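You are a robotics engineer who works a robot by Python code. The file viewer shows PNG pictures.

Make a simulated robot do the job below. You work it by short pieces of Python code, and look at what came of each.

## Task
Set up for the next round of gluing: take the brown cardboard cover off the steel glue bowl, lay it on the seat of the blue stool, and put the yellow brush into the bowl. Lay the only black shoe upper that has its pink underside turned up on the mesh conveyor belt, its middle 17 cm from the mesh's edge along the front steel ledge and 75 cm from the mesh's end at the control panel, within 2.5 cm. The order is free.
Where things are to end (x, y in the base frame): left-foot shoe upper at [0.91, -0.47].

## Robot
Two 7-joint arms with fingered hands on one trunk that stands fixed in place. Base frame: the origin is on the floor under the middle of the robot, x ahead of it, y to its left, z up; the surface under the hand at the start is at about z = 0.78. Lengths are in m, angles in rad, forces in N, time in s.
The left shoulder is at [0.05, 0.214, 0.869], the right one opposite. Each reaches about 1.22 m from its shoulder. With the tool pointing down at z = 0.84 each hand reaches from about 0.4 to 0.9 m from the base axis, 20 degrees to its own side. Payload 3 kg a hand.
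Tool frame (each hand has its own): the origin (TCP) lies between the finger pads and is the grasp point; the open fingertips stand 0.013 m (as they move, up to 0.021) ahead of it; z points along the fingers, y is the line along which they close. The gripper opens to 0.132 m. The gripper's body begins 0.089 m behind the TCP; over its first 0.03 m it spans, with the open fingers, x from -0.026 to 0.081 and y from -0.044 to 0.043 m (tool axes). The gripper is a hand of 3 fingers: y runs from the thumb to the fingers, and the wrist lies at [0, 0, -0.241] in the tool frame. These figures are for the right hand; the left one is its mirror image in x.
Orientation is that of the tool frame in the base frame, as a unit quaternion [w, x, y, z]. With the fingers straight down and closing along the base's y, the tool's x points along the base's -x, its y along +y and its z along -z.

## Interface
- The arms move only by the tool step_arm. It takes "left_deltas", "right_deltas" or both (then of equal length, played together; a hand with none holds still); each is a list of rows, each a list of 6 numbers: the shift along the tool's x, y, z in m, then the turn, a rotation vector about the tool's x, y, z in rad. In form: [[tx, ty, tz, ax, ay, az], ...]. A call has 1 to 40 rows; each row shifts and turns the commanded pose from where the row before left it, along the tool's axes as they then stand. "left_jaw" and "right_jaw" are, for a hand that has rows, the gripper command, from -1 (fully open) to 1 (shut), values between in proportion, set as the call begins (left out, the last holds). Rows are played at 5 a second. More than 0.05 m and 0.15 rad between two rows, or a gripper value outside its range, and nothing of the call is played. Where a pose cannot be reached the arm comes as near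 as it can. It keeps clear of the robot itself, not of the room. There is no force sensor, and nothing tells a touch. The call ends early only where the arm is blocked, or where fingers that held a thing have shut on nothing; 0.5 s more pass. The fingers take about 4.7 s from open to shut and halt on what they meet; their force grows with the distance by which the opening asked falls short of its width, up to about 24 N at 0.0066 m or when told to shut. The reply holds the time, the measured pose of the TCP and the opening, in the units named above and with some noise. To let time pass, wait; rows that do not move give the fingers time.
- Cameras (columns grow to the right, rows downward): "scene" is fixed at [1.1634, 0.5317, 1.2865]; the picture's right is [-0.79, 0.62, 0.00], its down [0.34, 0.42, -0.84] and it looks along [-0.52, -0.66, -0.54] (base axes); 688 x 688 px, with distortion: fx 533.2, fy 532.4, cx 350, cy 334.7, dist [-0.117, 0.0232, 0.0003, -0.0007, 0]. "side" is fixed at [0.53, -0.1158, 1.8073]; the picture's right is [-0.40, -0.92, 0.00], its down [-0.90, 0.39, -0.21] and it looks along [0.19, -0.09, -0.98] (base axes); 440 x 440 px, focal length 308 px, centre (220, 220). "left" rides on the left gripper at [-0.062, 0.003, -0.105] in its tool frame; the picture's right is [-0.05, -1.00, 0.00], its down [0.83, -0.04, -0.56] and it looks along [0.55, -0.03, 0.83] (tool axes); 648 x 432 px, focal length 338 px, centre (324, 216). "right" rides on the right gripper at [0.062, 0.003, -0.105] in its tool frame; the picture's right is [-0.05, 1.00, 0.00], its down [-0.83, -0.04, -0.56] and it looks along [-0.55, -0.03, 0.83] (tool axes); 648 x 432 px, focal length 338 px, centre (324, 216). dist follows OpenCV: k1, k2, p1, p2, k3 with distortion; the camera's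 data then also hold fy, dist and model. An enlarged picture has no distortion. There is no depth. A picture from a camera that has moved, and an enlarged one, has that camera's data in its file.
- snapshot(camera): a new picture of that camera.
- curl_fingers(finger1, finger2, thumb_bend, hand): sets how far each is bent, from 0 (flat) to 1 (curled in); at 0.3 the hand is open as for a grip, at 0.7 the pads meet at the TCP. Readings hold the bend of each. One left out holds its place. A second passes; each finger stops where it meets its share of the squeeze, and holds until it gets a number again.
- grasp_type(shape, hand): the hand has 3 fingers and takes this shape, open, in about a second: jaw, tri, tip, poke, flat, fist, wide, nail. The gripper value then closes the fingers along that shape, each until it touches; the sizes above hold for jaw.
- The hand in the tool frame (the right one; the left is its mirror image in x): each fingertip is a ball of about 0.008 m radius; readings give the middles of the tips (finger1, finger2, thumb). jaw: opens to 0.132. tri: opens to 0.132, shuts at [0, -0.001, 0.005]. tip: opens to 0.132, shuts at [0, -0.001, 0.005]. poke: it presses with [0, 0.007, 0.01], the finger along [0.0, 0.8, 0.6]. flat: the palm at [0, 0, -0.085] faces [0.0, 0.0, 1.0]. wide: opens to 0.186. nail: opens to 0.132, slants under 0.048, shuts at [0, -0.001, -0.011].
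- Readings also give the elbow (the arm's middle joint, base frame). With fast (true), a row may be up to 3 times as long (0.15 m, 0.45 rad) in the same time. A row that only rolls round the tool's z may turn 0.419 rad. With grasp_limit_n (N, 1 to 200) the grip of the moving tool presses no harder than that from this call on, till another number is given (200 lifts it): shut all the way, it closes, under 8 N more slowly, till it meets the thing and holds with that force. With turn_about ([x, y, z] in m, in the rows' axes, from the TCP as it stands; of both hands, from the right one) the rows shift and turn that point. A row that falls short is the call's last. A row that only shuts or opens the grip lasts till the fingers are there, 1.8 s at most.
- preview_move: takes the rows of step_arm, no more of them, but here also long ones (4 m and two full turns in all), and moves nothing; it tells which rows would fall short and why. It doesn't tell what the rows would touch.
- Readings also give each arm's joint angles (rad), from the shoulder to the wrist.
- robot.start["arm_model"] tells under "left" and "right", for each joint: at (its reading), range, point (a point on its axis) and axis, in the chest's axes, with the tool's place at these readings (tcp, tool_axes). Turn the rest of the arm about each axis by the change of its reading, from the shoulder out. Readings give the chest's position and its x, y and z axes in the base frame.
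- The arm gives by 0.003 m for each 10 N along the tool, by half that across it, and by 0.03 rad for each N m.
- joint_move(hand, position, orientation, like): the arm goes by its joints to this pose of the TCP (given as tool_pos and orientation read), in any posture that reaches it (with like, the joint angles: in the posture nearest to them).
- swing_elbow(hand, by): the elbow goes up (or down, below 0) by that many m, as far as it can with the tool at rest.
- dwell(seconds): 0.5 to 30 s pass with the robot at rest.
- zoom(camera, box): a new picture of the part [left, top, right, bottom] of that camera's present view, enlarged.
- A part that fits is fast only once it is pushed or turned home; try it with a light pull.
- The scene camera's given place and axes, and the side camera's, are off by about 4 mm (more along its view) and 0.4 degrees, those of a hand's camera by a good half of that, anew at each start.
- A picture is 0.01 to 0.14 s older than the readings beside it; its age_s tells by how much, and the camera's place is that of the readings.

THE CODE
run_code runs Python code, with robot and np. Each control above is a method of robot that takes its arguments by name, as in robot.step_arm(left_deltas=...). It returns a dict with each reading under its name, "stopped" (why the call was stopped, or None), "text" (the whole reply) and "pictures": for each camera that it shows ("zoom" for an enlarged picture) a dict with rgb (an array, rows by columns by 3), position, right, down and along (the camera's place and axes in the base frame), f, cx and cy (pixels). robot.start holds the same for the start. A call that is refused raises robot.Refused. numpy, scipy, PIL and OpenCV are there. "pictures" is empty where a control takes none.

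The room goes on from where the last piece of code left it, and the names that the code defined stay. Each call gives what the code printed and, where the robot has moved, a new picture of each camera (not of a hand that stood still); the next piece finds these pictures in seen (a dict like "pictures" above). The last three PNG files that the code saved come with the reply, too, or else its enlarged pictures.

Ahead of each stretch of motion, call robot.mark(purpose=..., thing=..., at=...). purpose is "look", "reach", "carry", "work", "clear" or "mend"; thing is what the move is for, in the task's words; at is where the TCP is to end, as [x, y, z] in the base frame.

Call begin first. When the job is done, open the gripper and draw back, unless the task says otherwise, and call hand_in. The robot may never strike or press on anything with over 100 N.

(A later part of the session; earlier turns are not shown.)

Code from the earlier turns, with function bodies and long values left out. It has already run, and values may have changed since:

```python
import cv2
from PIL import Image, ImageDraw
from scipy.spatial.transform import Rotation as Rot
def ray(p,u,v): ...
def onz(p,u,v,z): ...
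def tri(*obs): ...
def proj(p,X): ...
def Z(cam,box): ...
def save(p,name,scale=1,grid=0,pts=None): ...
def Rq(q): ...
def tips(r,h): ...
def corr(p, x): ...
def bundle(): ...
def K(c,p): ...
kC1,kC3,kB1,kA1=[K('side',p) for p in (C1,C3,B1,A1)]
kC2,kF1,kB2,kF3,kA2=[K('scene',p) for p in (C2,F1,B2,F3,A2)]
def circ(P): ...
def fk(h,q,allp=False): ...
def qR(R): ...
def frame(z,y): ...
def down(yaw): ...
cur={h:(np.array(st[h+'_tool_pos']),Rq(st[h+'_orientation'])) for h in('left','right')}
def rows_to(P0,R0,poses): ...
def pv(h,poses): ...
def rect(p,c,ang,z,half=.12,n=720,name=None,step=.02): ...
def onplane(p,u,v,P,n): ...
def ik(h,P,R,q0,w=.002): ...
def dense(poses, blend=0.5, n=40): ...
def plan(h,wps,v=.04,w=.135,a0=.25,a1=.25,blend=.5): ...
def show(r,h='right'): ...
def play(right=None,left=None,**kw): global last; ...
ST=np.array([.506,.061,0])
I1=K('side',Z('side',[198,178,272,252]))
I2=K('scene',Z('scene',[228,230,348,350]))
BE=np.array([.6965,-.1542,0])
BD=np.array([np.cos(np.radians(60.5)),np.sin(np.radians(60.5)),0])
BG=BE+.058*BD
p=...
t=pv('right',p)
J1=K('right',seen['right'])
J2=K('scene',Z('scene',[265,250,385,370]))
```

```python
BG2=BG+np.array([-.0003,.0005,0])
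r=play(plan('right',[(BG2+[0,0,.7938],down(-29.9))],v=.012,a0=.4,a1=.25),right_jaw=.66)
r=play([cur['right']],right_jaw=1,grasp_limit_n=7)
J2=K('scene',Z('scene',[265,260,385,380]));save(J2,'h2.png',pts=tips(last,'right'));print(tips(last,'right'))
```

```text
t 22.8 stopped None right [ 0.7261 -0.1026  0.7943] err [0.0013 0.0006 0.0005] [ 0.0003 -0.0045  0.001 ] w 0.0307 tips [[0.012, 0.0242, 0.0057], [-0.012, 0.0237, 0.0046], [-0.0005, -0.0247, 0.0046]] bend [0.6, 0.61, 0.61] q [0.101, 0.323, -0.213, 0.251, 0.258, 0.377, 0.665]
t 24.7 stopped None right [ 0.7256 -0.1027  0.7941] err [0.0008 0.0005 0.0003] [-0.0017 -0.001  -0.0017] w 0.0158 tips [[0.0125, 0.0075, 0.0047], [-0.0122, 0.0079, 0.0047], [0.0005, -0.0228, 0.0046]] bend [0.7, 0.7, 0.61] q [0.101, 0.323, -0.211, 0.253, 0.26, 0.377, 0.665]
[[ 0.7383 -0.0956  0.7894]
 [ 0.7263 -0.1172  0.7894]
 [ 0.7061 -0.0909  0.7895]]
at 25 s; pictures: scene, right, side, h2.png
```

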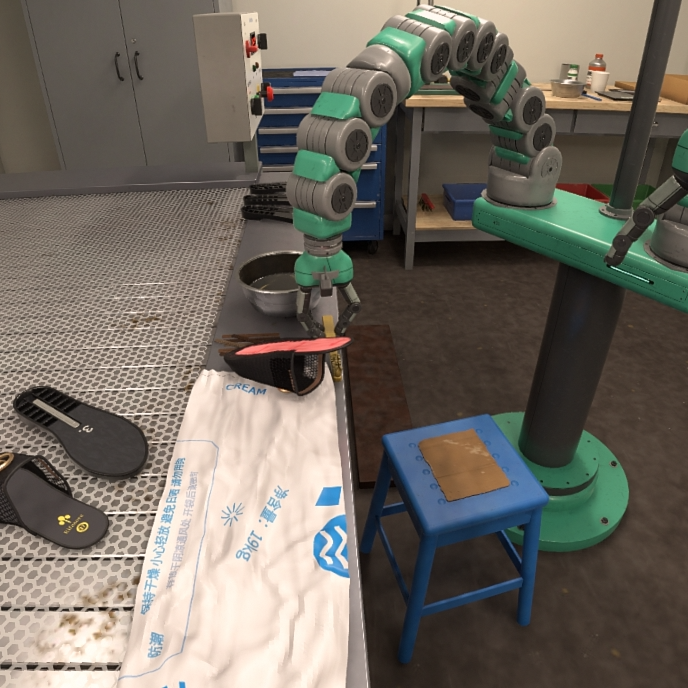

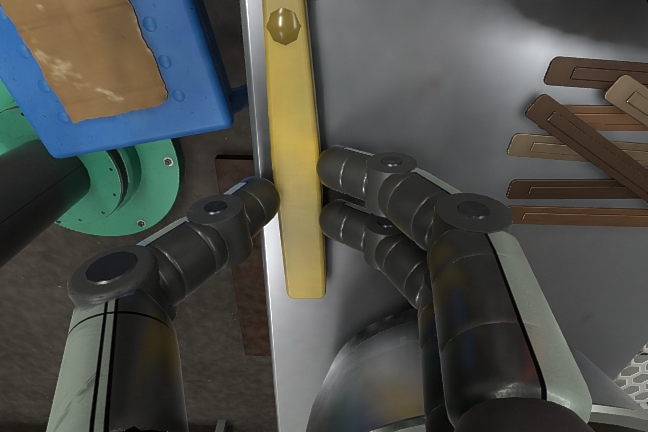

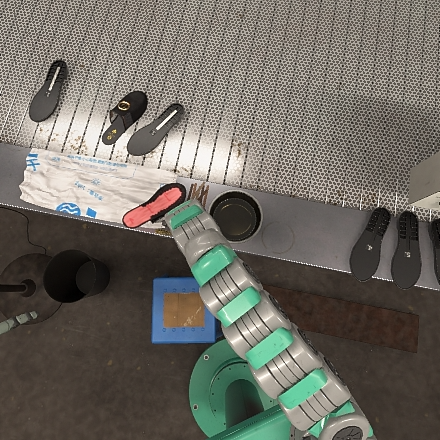

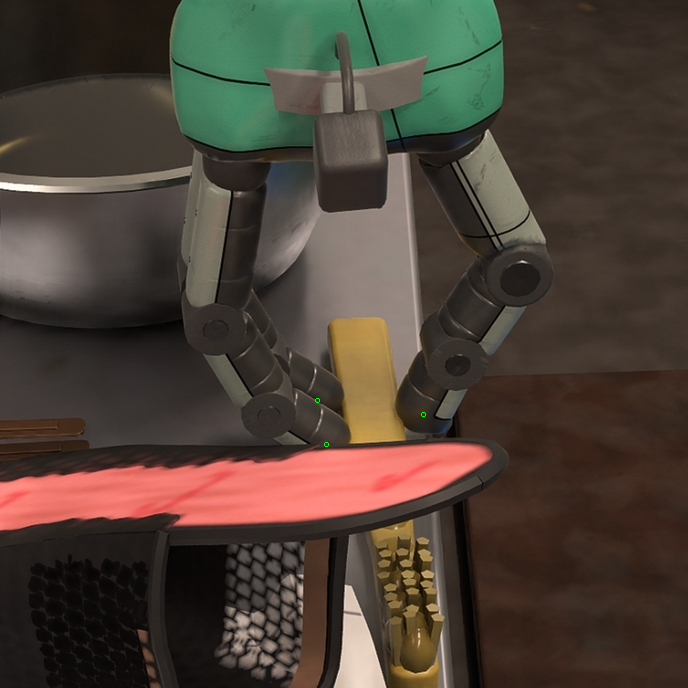

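```python
K0=K('right',seen['right'])
K1=K('right',Z('right',[210,110,410,250]));K2=K('side',Z('side',[115,165,195,245]));K3=K('scene',Z('scene',[215,290,360,435]))
```

```text
at 25 s; pictures: 069_zoom.png, 070_zoom.png, 071_zoom.png
```

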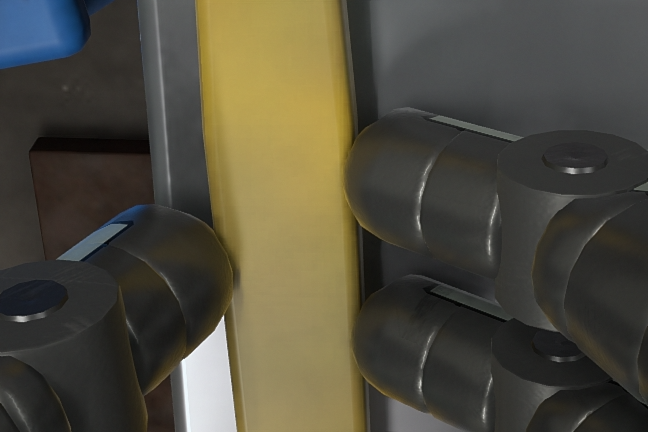

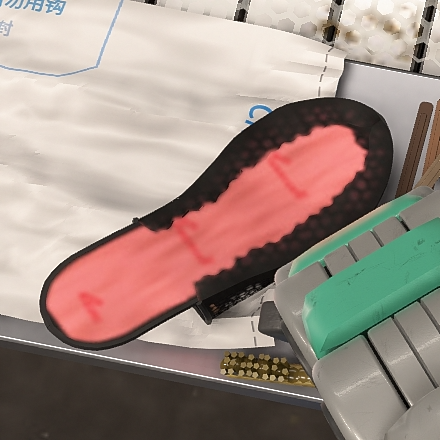

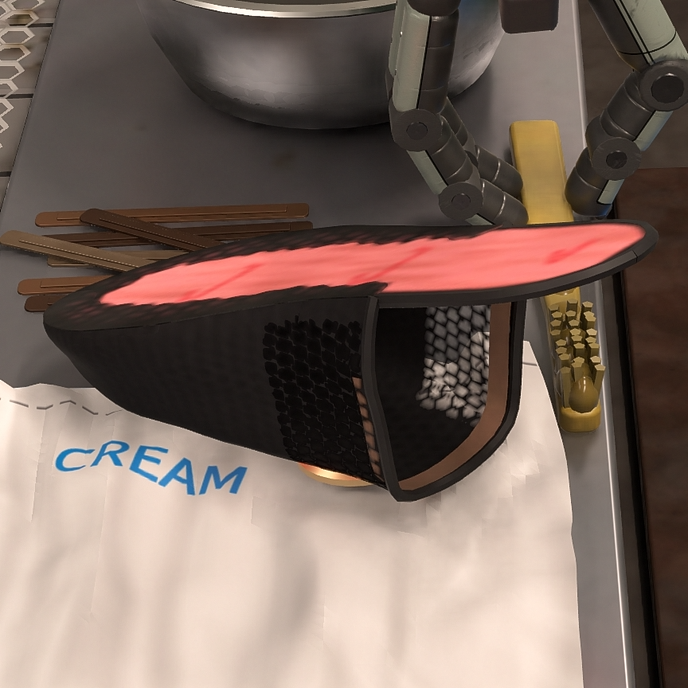

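```python
robot.mark(purpose='carry',thing='yellow brush',at=[.69,-.295,.86])
r=play(plan('right',[(BG2+[0,0,.8118],down(-29.9))],v=.007,a0=.35,a1=.5))
K1=K('right',Z('right',[210,110,410,250]));K3=K('scene',Z('scene',[265,270,385,390]))
```

```text
t 26.0 stopped None right [ 0.7241 -0.103   0.8108] err [-0.0007  0.0002 -0.001 ] [ 0.      0.     -0.0017] w 0.0157 tips [[0.0125, 0.0075, 0.0047], [-0.0122, 0.0079, 0.0047], [0.0005, -0.0228, 0.0046]] bend [0.7, 0.7, 0.61] q [0.099, 0.318, -0.209, 0.248, 0.258, 0.389, 0.665]
at 26 s; pictures: scene, right, side, 073_zoom.png, 074_zoom.png
```

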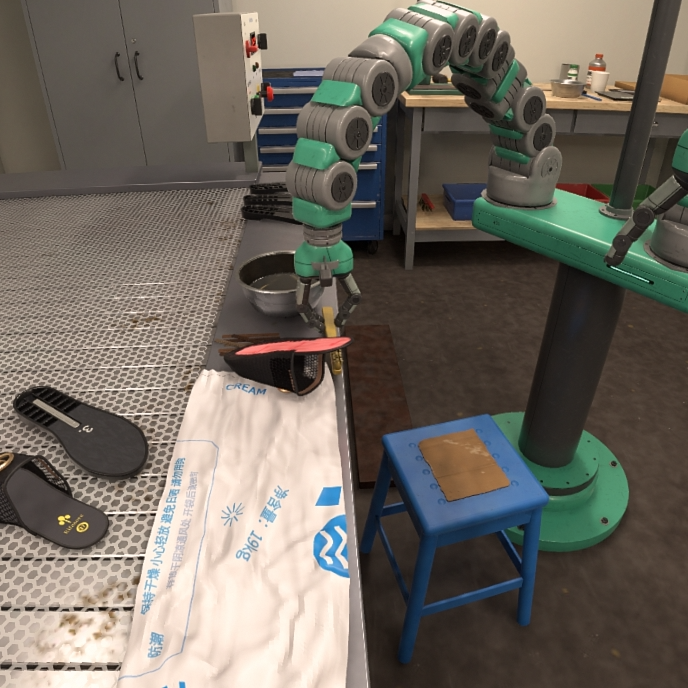

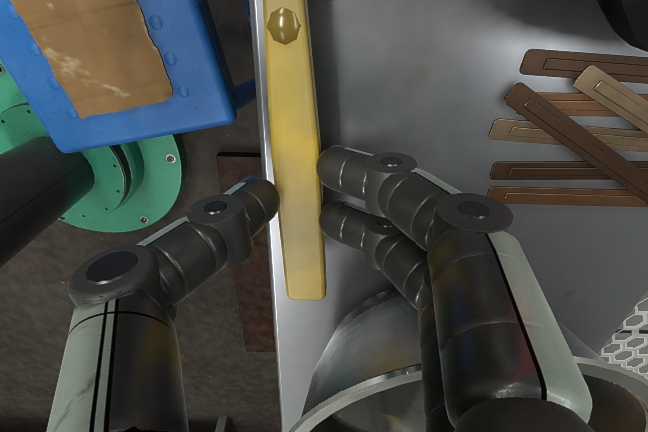

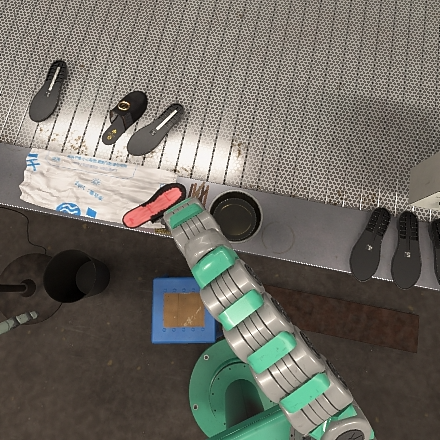

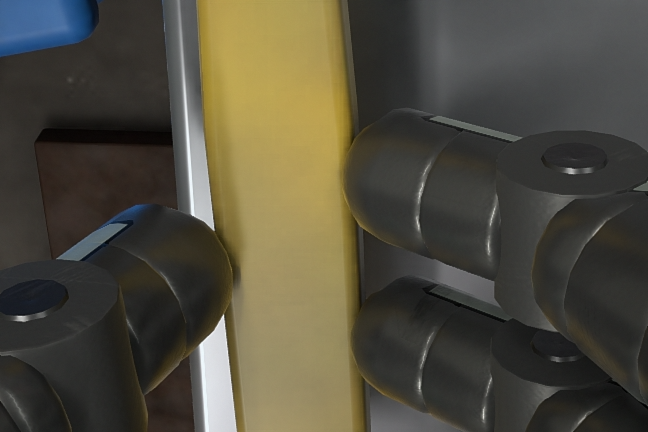

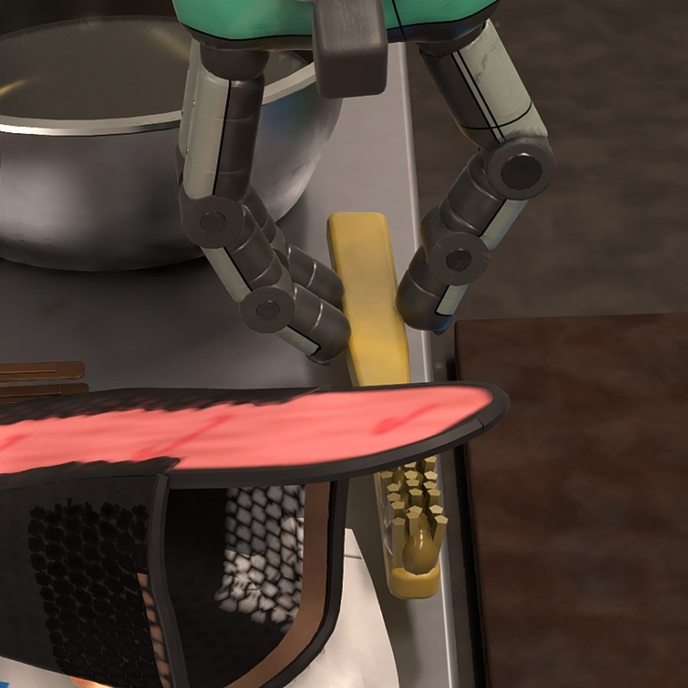

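```python
BC=np.array([.7143,-.2495,0])
def tilt(R,deg): return R@Rot.from_rotvec([0,-np.radians(deg),0]).as_matrix()   # tool x goes toward tool z
Rf=tilt(down(-29.9),27.3);head=np.array([.129,-.0075,.015])
Pf=BC+.049*BD+[0,0,.786]-Rf@head
print(Pf,Rf[:,0])
robot.mark(purpose='carry',thing='yellow brush',at=[float(x) for x in Pf])
p=plan('right',[(BG2+[0,0,.865],down(-29.9)),(BG2+[-.002,-.002,.905],down(-29.9)),(np.r_[Pf[:2],.915]-.006*BD,tilt(down(-29.9),10)),(Pf+[0,0,.03]-.002*BD,Rf),(Pf,Rf)],v=.026,w=.09,a0=.25,a1=.15)
bp=np.array([[x,-.0075+y,z] for x in np.linspace(-.059,.129,48) for y in(-.009,.009) for z in((.015,.006) if x<.09 else(.015,-.007))])
def rimclear(X):
    rr=np.linalg.norm(X[:,:2]-BC[:2],axis=1);dr=np.maximum(np.maximum(.083-rr,rr-.09),0);return np.hypot(dr,X[:,2]-.85).min()
for P,R in p:
    X=P+bp@R.T;hd=P+R@head;print(P,round(rimclear(X),4),'head r',round(np.linalg.norm(hd[:2]-BC[:2]),3),round(hd[2],3))
print(pv('right',p))
```

```text
[ 0.6912 -0.304   0.8585] [ 0.443   0.7703 -0.4586]
[ 0.7248 -0.1032  0.8181] 0.0384 head r 0.271 0.803
[ 0.7248 -0.1032  0.8306] 0.0261 head r 0.271 0.816
[ 0.7247 -0.1033  0.8494] 0.0089 head r 0.271 0.834
[ 0.7242 -0.1038  0.8744] 0.0109 head r 0.27 0.859
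[ 0.7218 -0.1132  0.8953] 0.0307 head r 0.26 0.879
[ 0.7176 -0.1367  0.9026] 0.0383 head r 0.236 0.884
[ 0.7134 -0.161   0.9064] 0.0412 head r 0.211 0.885
[ 0.7092 -0.1856  0.9087] 0.0415 head r 0.186 0.885
[ 0.705  -0.2102  0.9101] 0.0398 head r 0.16 0.884
[ 0.7008 -0.2349  0.9111] 0.0363 head r 0.135 0.881
[ 0.6967 -0.2596  0.9114] 0.0302 head r 0.109 0.878
[ 0.6927 -0.2843  0.9104] 0.0209 head r 0.083 0.871
[ 0.6895 -0.3047  0.906 ] 0.0231 head r 0.06 0.857
[ 0.6894 -0.3072  0.8994] 0.0242 head r 0.054 0.841
[ 0.6899 -0.3063  0.8918] 0.0232 head r 0.051 0.826
[ 0.6904 -0.3054  0.881 ] 0.0226 head r 0.048 0.81
[ 0.6908 -0.3047  0.8697] 0.0131 head r 0.048 0.797
[ 0.6911 -0.3042  0.8622] 0.0066 head r 0.049 0.79
[ 0.6912 -0.304   0.8585] 0.0039 head r 0.049 0.786
every row is in reach
right fingertips at the last pose, as now bent (base frame): [[0.701, -0.301, 0.848], [0.691, -0.319, 0.859], [0.669, -0.294, 0.854]]
at 26 s; pictures: scene, side
```

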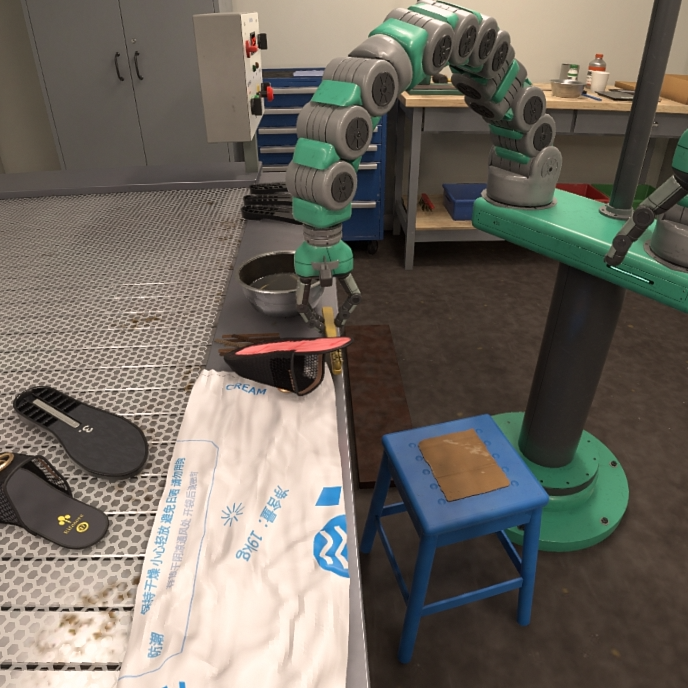

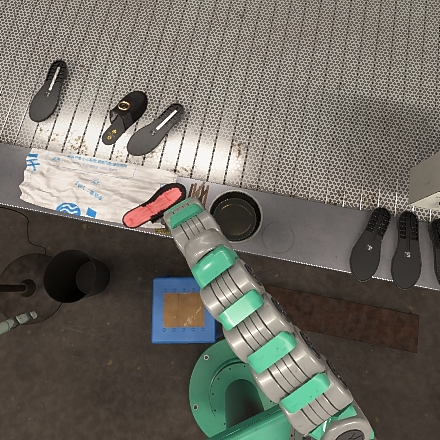

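```python
r=play(p)
M1=K('scene',Z('scene',[225,200,355,330]))
```

```text
t 30.2 stopped None right [ 0.6897 -0.304   0.8574] err [-0.0015  0.     -0.0011] [-0.0038  0.0018 -0.0026] w 0.0157 tips [[0.0125, 0.0075, 0.0047], [-0.0122, 0.0079, 0.0047], [0.0005, -0.0228, 0.0046]] bend [0.7, 0.7, 0.61] q [0.36, 0.344, -0.305, 0.168, -0.073, 0.553, 0.661]
at 30 s; pictures: scene, right, side, 079_zoom.png
```

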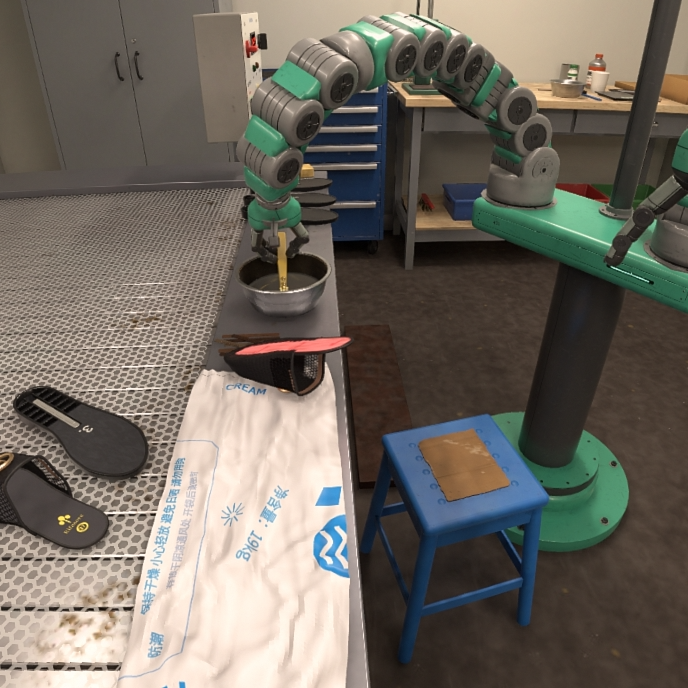

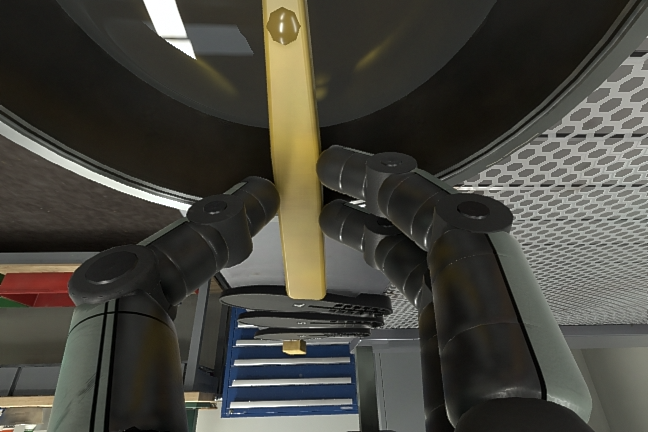

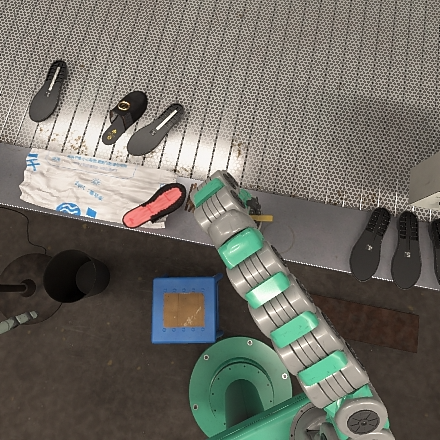

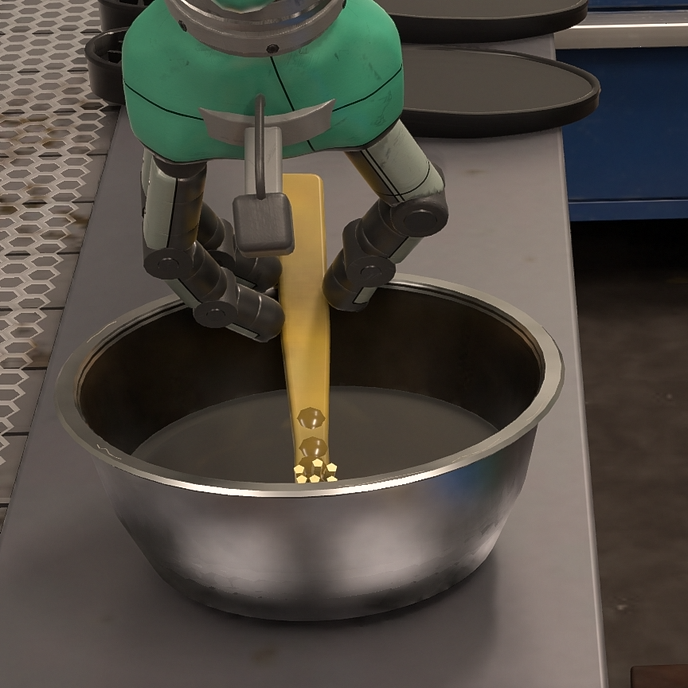

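```python
robot.mark(purpose='clear',thing='yellow brush',at=[float(x) for x in Pf+[0,0,.002]])
r=play([(Pf+[0,0,.002]-.002*Rf[:,1],Rf)]*3,right_jaw=.63)
M1=K('scene',Z('scene',[225,200,355,330]))
N1=K('side',Z('side',[115,165,195,245]));N2=K('scene',Z('scene',[215,290,360,435]))
```

```text
t 31.2 stopped None right [ 0.6881 -0.303   0.859 ] err [-0.0014  0.     -0.0015] [-0.0007  0.0013 -0.0011] w 0.0321 tips [[0.0111, 0.0197, 0.0044], [-0.012, 0.0192, 0.0045], [-0.0005, -0.0307, 0.0048]] bend [0.63, 0.64, 0.57] q [0.358, 0.339, -0.305, 0.171, -0.066, 0.552, 0.661]
at 32 s; pictures: scene, right, side, 082_zoom.png, 083_zoom.png, 084_zoom.png
```

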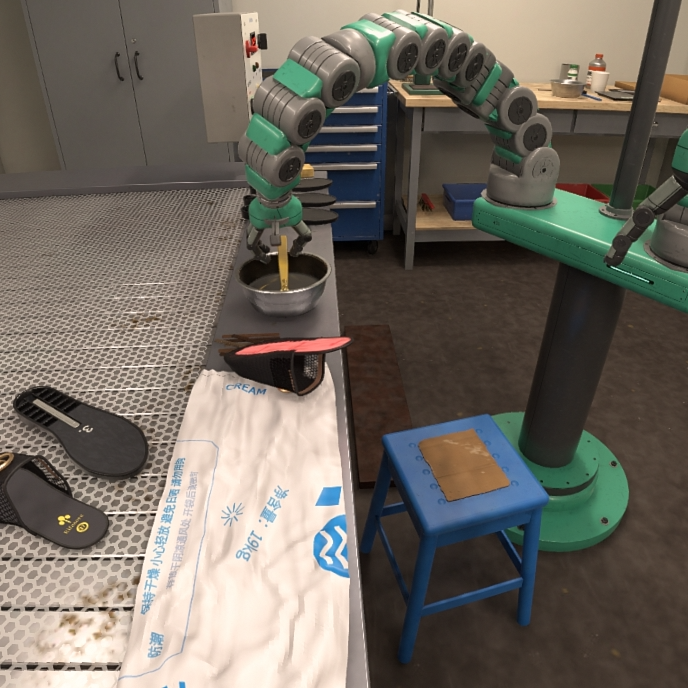

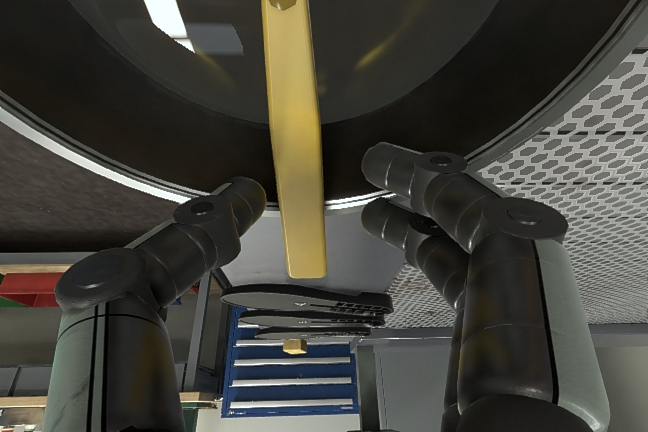

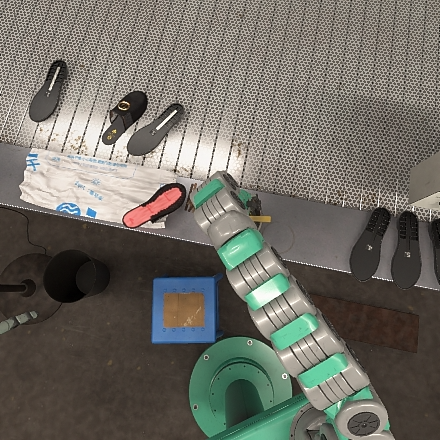

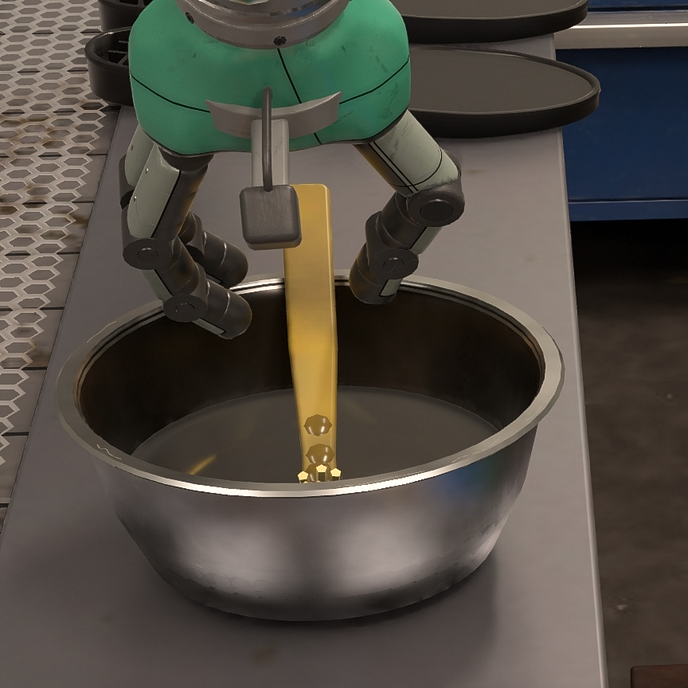

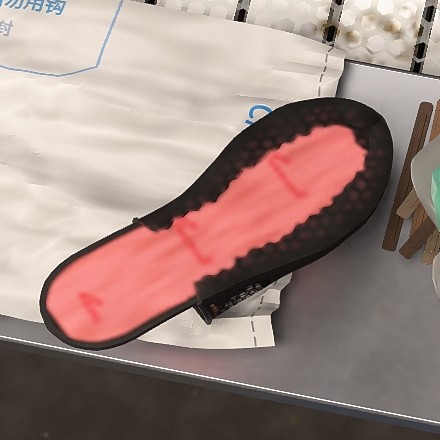

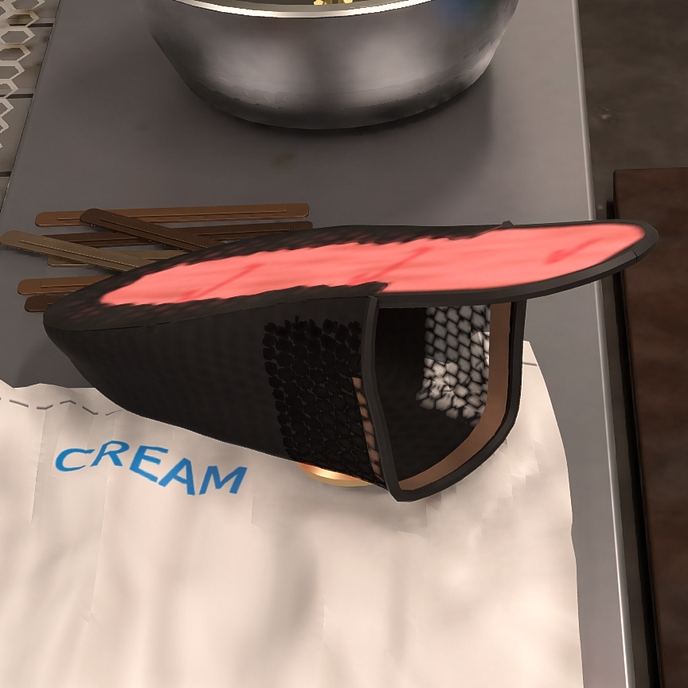

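```python
U={n:tri((N1,*a),(N2,*b)) for n,a,b in [('j1',(135,219),(374,296)),('j2',(198,299),(508,223)),('heelmark',(83,293),(551,258)),('toemark',(302,194),(257,267)),('midmark',(207,262),(424,251)),('toe',(362,104),(45,318)),('heel',(56,339),(659,235)),('seam',(45,322),(636,256))]}
for n in U:print(n,U[n])
Pp=np.array([U[n][0] for n in('j1','j2','heelmark','toemark','midmark','toe','heel')]);c0=Pp.mean(0);nrm=np.linalg.svd(Pp-c0)[2][2];nrm*=np.sign(nrm[2]);print(nrm,(Pp-c0)@nrm)
outl=[(40,305),(45,328),(62,343),(90,350),(130,339),(165,321),(198,300),(240,285),(290,268),(330,247),(365,215),(387,180),(393,148),(385,120),(362,103),(330,97),(290,103),(255,122),(228,147),(205,177),(175,204),(135,224),(95,243),(60,268),(45,288)]
O=np.array([onplane(N1,u,v,c0,nrm) for u,v in outl])
dd=np.linalg.norm(O[:,None]-O[None],axis=2);i,j=np.unravel_index(dd.argmax(),dd.shape);print(O[i],O[j],dd.max())
ax=O[j]-O[i];ax/=np.linalg.norm(ax);lat=np.cross(nrm,ax);mid=(O[i]+O[j])/2
print('axis',ax,'lat',lat,'mid',mid)
print(np.c_[(O-mid)@ax,(O-mid)@lat].T)
def rectp(p,c,ex,ey,half=.14,n=700,name=None,step=.02):
    g=(np.arange(n)-n/2)*2*half/n
    X=c+g[None,:,None]*ex-g[:,None,None]*ey
    d=X-p['position'];w=d@p['along']
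    u=p['cx']+p['f']*(d@p['right'])/w;v=p['cy']+p.get('fy',p['f'])*(d@p['down'])/w
    I=Image.fromarray(cv2.remap((255*(np.array(p['rgb'])/255.)**.6).astype(np.uint8),u.astype(np.float32),v.astype(np.float32),cv2.INTER_CUBIC));D=ImageDraw.Draw(I,'RGBA')
    for t in np.arange(-half,half+1e-6,step):
        k=n/2+t*n/2/half;col=(0,255,255,160 if abs(t)<1e-6 else 60)
        D.line([(k,0),(k,n)],fill=col);D.line([(0,k),(n,k)],fill=col);D.text((k+2,2),'%.0f'%(t*1000),fill=(255,255,0));D.text((2,k+2),'%.0f'%(-t*1000),fill=(255,255,0))
    I.save(name)
rectp(N1,mid,ax,lat,name='r1.png');rectp(N2,mid,ax,lat,name='r2.png')
X=Z('scene',[0,430,130,560]);save(X,'r3.png')
```

```text
j1 (array([0.8629, 0.0161, 0.8731]), [0.0004, 0.0004])
j2 (array([0.8057, 0.0009, 0.8672]), [0.0011, 0.0011])
heelmark (array([0.8277, 0.0549, 0.892 ]), [0.0004, 0.0004])
toemark (array([ 0.8524, -0.0752,  0.8301]), [0.0009, 0.0009])
midmark (array([ 0.8274, -0.0114,  0.8593]), [0.0001, 0.0001])
toe (array([ 0.9026, -0.1308,  0.8009]), [0.0003, 0.0003])
heel (array([0.8059, 0.0757, 0.9016]), [0.0007, 0.0007])
seam (array([0.817 , 0.0786, 0.9008]), [0.0013, 0.0013])
[ 0.0234 -0.4295  0.9028] [ 0.0006  0.0005  0.0002  0.0008 -0.0009 -0.0006 -0.0006]
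[0.8141 0.0784 0.9033] [ 0.888  -0.1399  0.7975] 0.2535963473307416
axis [ 0.2916 -0.8608 -0.4171] lat [0.9563 0.273  0.1051] mid [ 0.8511 -0.0308  0.8504]
[[-0.121  -0.1268 -0.1246 -0.1147 -0.0928 -0.0701 -0.0467 -0.0206  0.0112  0.0405  0.0728  0.1004  0.1184  0.1268  0.1216  0.1063  0.0814  0.0542
   0.0294  0.0052 -0.0206 -0.0478 -0.0738 -0.0989 -0.1128]
 [ 0.0125 -0.     -0.0121 -0.0237 -0.0305 -0.0326 -0.0326 -0.0385 -0.0461 -0.0487 -0.0439 -0.033  -0.0179  0.      0.017   0.0307  0.0402  0.0409
   0.036   0.0273  0.0225  0.0244  0.0268  0.0246  0.0192]]
at 32 s; pictures: r1.png, r2.png, r3.png
```

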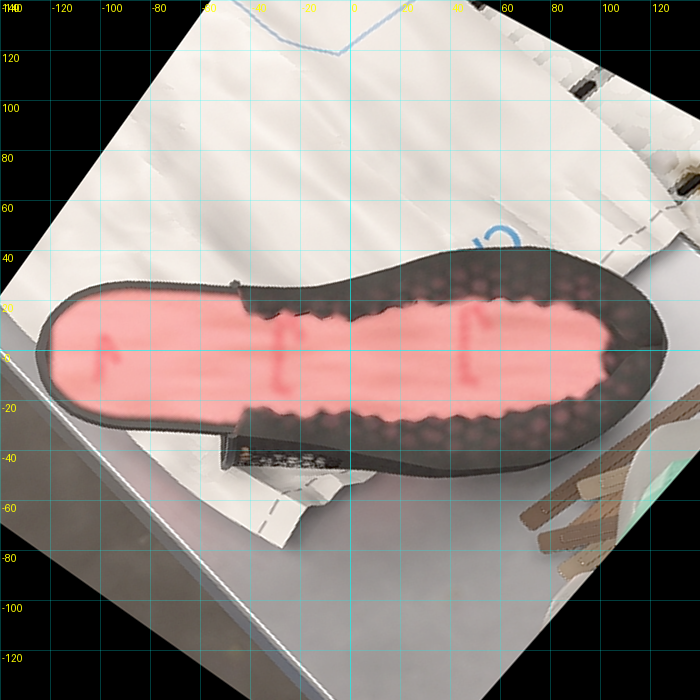

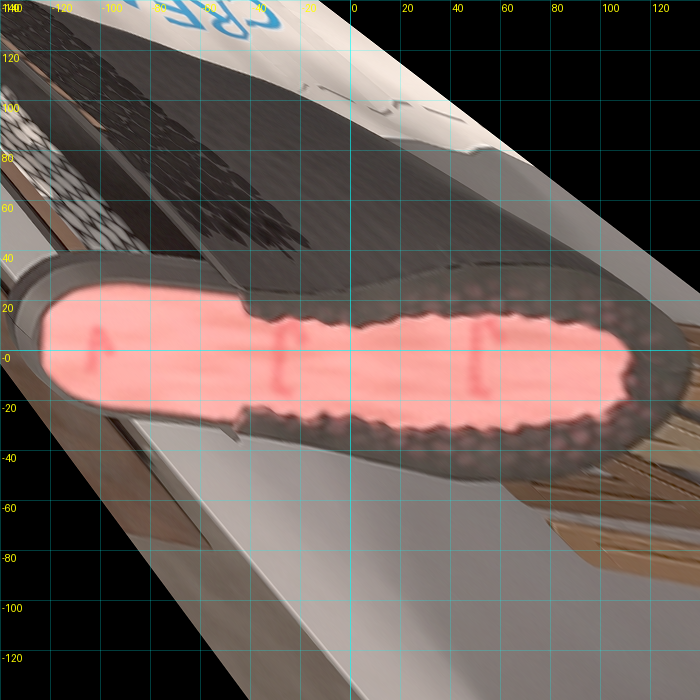

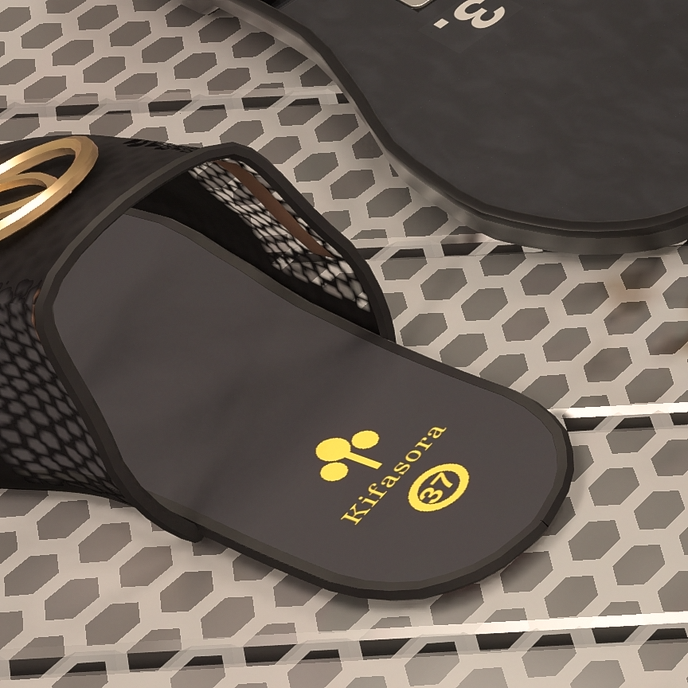

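```python
def Rz(d): return Rot.from_rotvec([0,0,np.radians(d)]).as_matrix()
SH=np.array([.0508,-.2134])
MIDp=mid-.005*lat-.015*nrm
TGT=np.array([.9125,-.4717])
for roll in(5,8,10):
    b=np.radians(roll);Rg=frame(-nrm*np.cos(b)+lat*np.sin(b),lat)
    Pg=mid+.047*ax-.005*lat-.016*nrm-.005*Rg[:,2]
    rot=-80;Rp=Rz(rot)@Rg;off=Rz(rot)@(Pg-MIDp);Pp_=np.r_[TGT+off[:2],Pg[2]-.011]
    print(roll,Pg,Pp_,[round(np.linalg.norm((P-.241*R[:,2])[:2]-SH),3) for P,R in((Pg,Rg),(Pp_,Rp))])
    print(pv('right',[(cur['right'][0]-.08*Rf[:,2],Rf),(Pg-.11*Rg[:,2],Rg),(Pg,Rg),(Pg+[0,0,.085],Rg),((Pg+Pp_)/2+[0,0,.1],Rz(rot/2)@Rg),(Pp_+[0,0,.08],Rp),(Pp_,Rp)]).split('\n')[0])
```

```text
5 [ 0.8593 -0.068   0.8203] [ 0.8732 -0.4922  0.8093] [np.float64(0.795), np.float64(0.767)]
every row is in reach
8 [ 0.8591 -0.0681  0.8202] [ 0.8731 -0.492   0.8092] [np.float64(0.783), np.float64(0.758)]
every row is in reach
10 [ 0.8589 -0.0681  0.8202] [ 0.873  -0.4918  0.8092] [np.float64(0.774), np.float64(0.752)]
every row is in reach
at 32 s; pictures: scene, side
```

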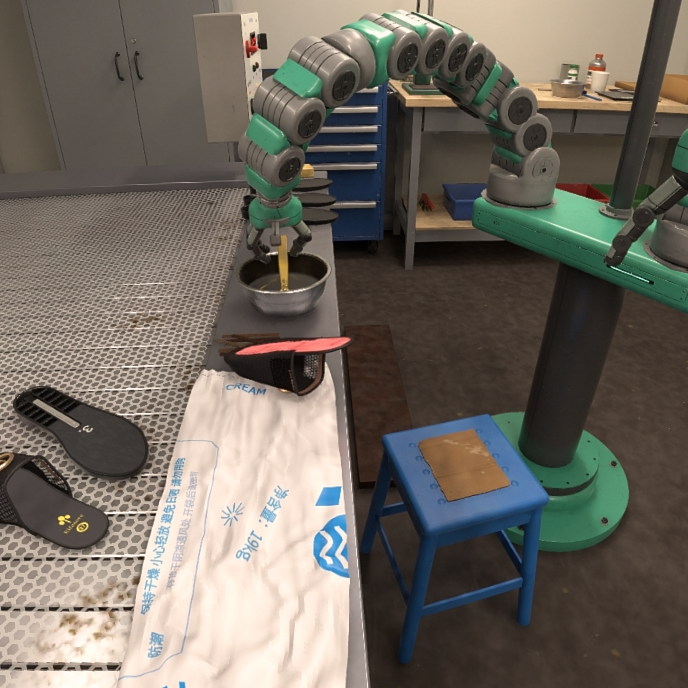

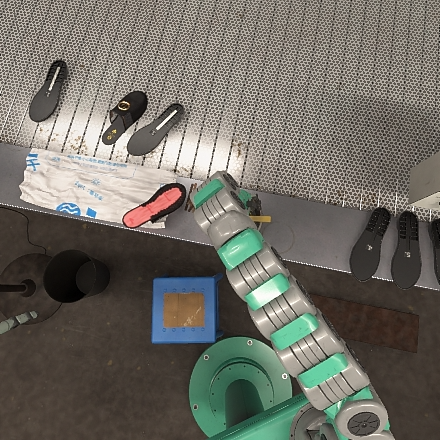

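```python
b=np.radians(7);Rg=frame(-nrm*np.cos(b)+lat*np.sin(b),lat)
Pg=mid+.047*ax-.004*lat-.016*nrm-.005*Rg[:,2]
robot.mark(purpose='reach',thing='black shoe upper with the pink underside',at=[float(x) for x in Pg])
p=plan('right',[(cur['right'][0]-.09*Rf[:,2],Rf),(Pg-.12*Rg[:,2],Rg),(Pg-.05*Rg[:,2],Rg)],v=.03,w=.11,a0=.3,a1=.25)
t=pv('right',p);print(len(p),t)
if t.startswith('every'):
    r=play(p,right_jaw=-.28,grasp_limit_n=12)
    Q1=K('right',r['pictures']['right']) if 'right' in r['pictures'] else K('right',robot.snapshot(camera='right')['pictures']['right'])
    rectp(Q1,mid,ax,lat,name='r1.png')
    T=tips(r,'right');print(np.c_[(T-mid)@ax,(T-mid)@lat,(T-mid)@nrm])
    Q2=K('scene',Z('scene',[190,250,370,430]));save(Q2,'h2.png',pts=T)
```

```text
18 every row is in reach
right fingertips at the last pose, as now bent (base frame): [[0.876, -0.073, 0.87], [0.883, -0.094, 0.86], [0.829, -0.095, 0.854]]
t 35.5 stopped None right [ 0.8557 -0.0917  0.8639] err [ 0.0003 -0.0009 -0.0006] [-0.003  -0.0004 -0.0057] w 0.1191 tips [[0.012, 0.0677, 0.005], [-0.0124, 0.0688, 0.0052], [0.0002, -0.0686, 0.003]] bend [0.34, 0.34, 0.34] q [0.202, 0.438, -0.108, 0.056, 0.531, 0.497, -0.276]
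[[ 0.0365  0.0571  0.0418]
 [ 0.0609  0.0581  0.0418]
 [ 0.0477 -0.0785  0.027 ]]
at 36 s; pictures: scene, right, side, r1.png, h2.png
```

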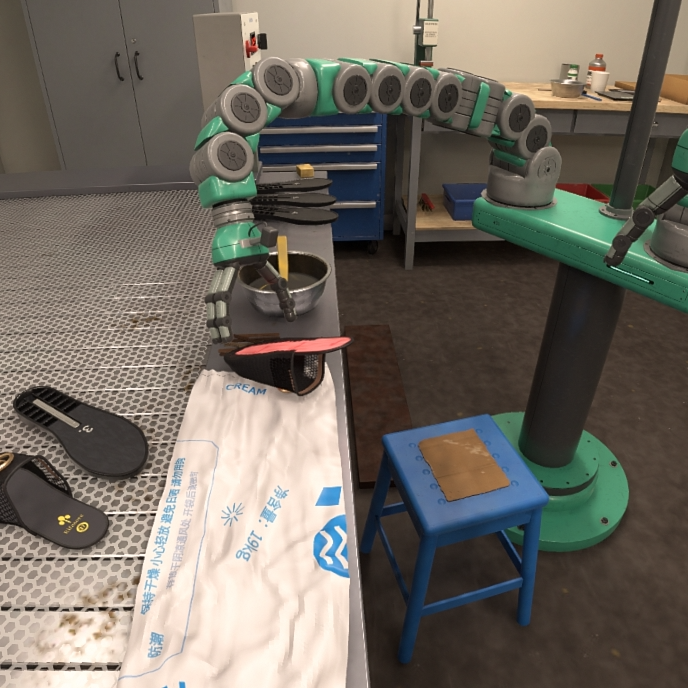

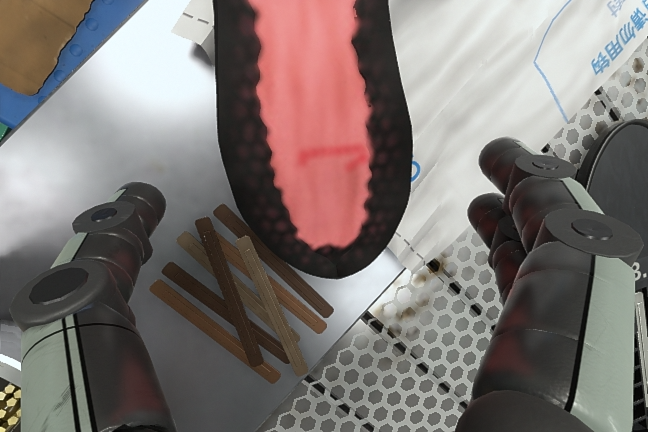

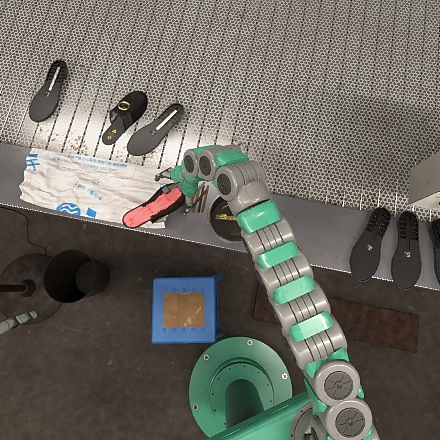

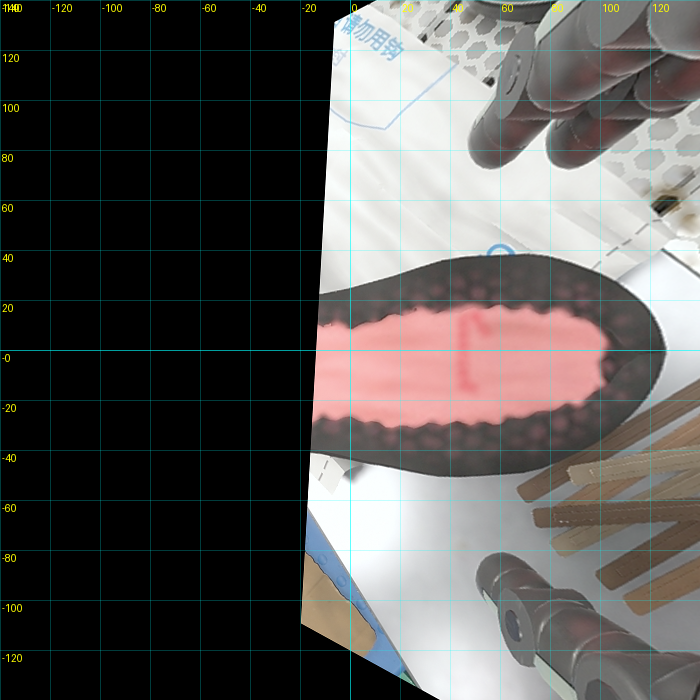

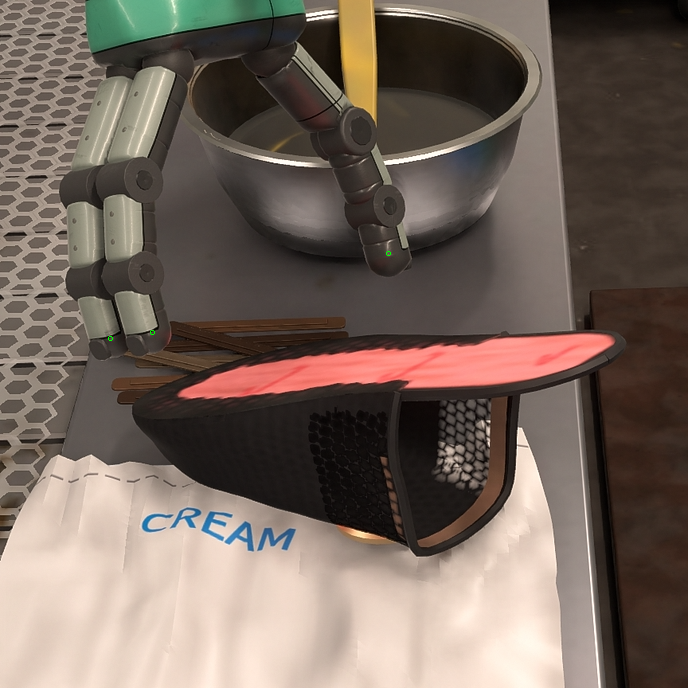

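```python
r=play(plan('right',[(Pg,Rg)],v=.018,a0=.4,a1=.3),right_jaw=-.17)
r=play([cur['right']],right_jaw=1,grasp_limit_n=12)
Q1=K('right',r['pictures']['right']) if 'right' in r['pictures'] else K('right',robot.snapshot(camera='right')['pictures']['right'])
T=tips(r,'right');print(np.c_[(T-mid)@ax,(T-mid)@lat,(T-mid)@nrm])
Q2=K('scene',Z('scene',[190,250,370,430]));save(Q2,'h2.png',pts=T)
```

```text
t 36.9 stopped None right [ 0.8596 -0.0686  0.8202] err [-0.0005 -0.0008 -0.0002] [-0.0014 -0.0015 -0.0059] w 0.1071 tips [[0.0118, 0.0623, 0.0049], [-0.0118, 0.062, 0.0051], [-0.0001, -0.0621, 0.004]] bend [0.38, 0.37, 0.38] q [0.188, 0.457, -0.122, 0.061, 0.524, 0.469, -0.272]
t 39.2 stopped None right [ 0.8592 -0.0685  0.8199] err [-0.0009 -0.0007 -0.0005] [-0.0014 -0.0015 -0.0059] w 0.0744 tips [[0.0123, 0.0443, 0.0058], [-0.0114, 0.0436, 0.0047], [-0.0003, -0.0481, 0.0035]] bend [0.48, 0.48, 0.47] q [0.188, 0.457, -0.122, 0.061, 0.524, 0.469, -0.272]
[[ 0.0355  0.039  -0.0114]
 [ 0.0592  0.0381 -0.0103]
 [ 0.0477 -0.053  -0.0207]]
at 39 s; pictures: scene, right, side, h2.png
```

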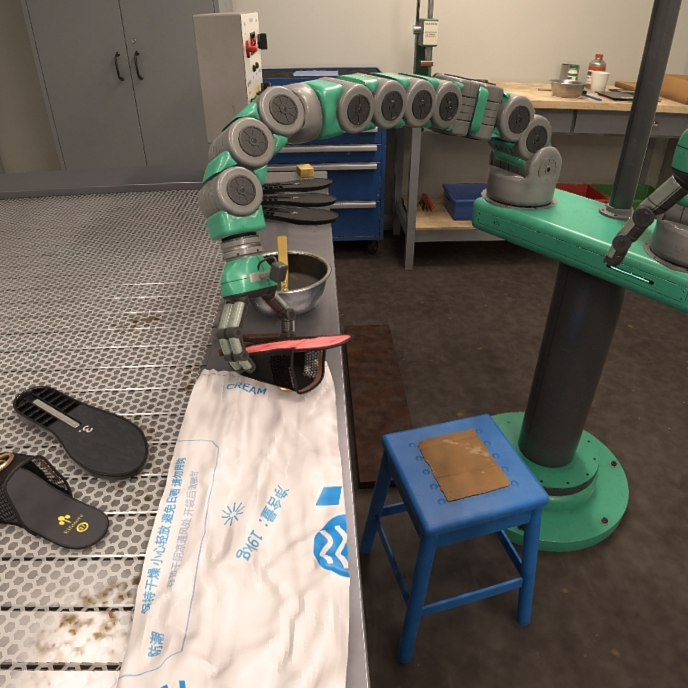

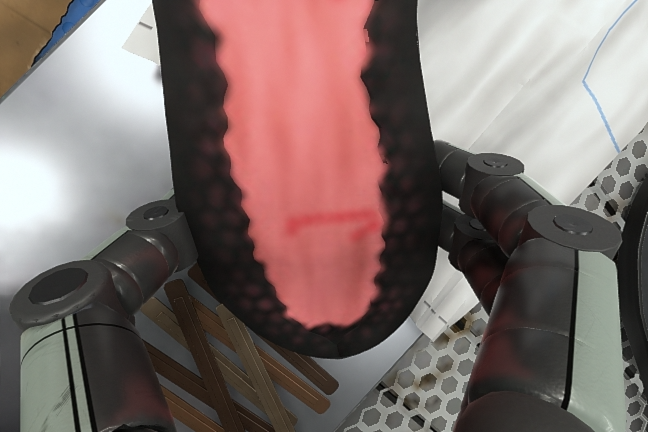

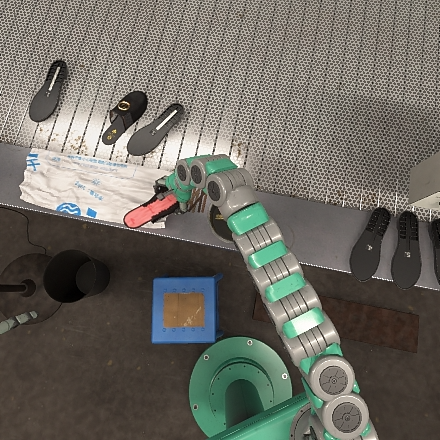

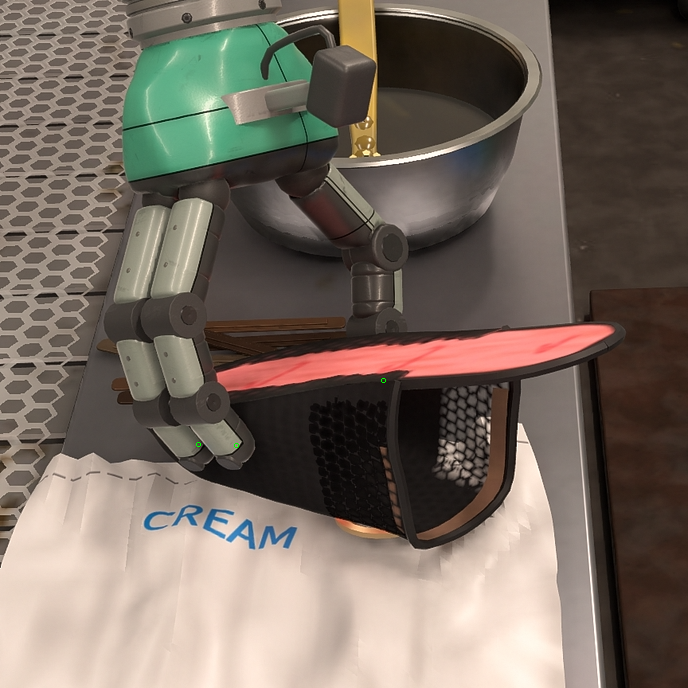

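```python
robot.mark(purpose='carry',thing='black shoe upper with the pink underside',at=[.873,-.492,.808])
r=play(plan('right',[(Pg+[0,0,.045],Rg),(Pg+[0,-.012,.07],Rg)],v=.022,a0=.25,a1=.45))
Q3=K('scene',Z('scene',[180,210,370,400]))
```

```text
t 40.7 stopped None right [ 0.8591 -0.0815  0.8881] err [-0.001  -0.0017 -0.0023] [-0.0014 -0.0015 -0.0059] w 0.0744 tips [[0.0123, 0.0443, 0.0058], [-0.0114, 0.0436, 0.0047], [-0.0003, -0.0481, 0.0035]] bend [0.48, 0.48, 0.47] q [0.171, 0.443, -0.093, 0.028, 0.517, 0.524, -0.223]
at 41 s; pictures: scene, right, side, 102_zoom.png
```

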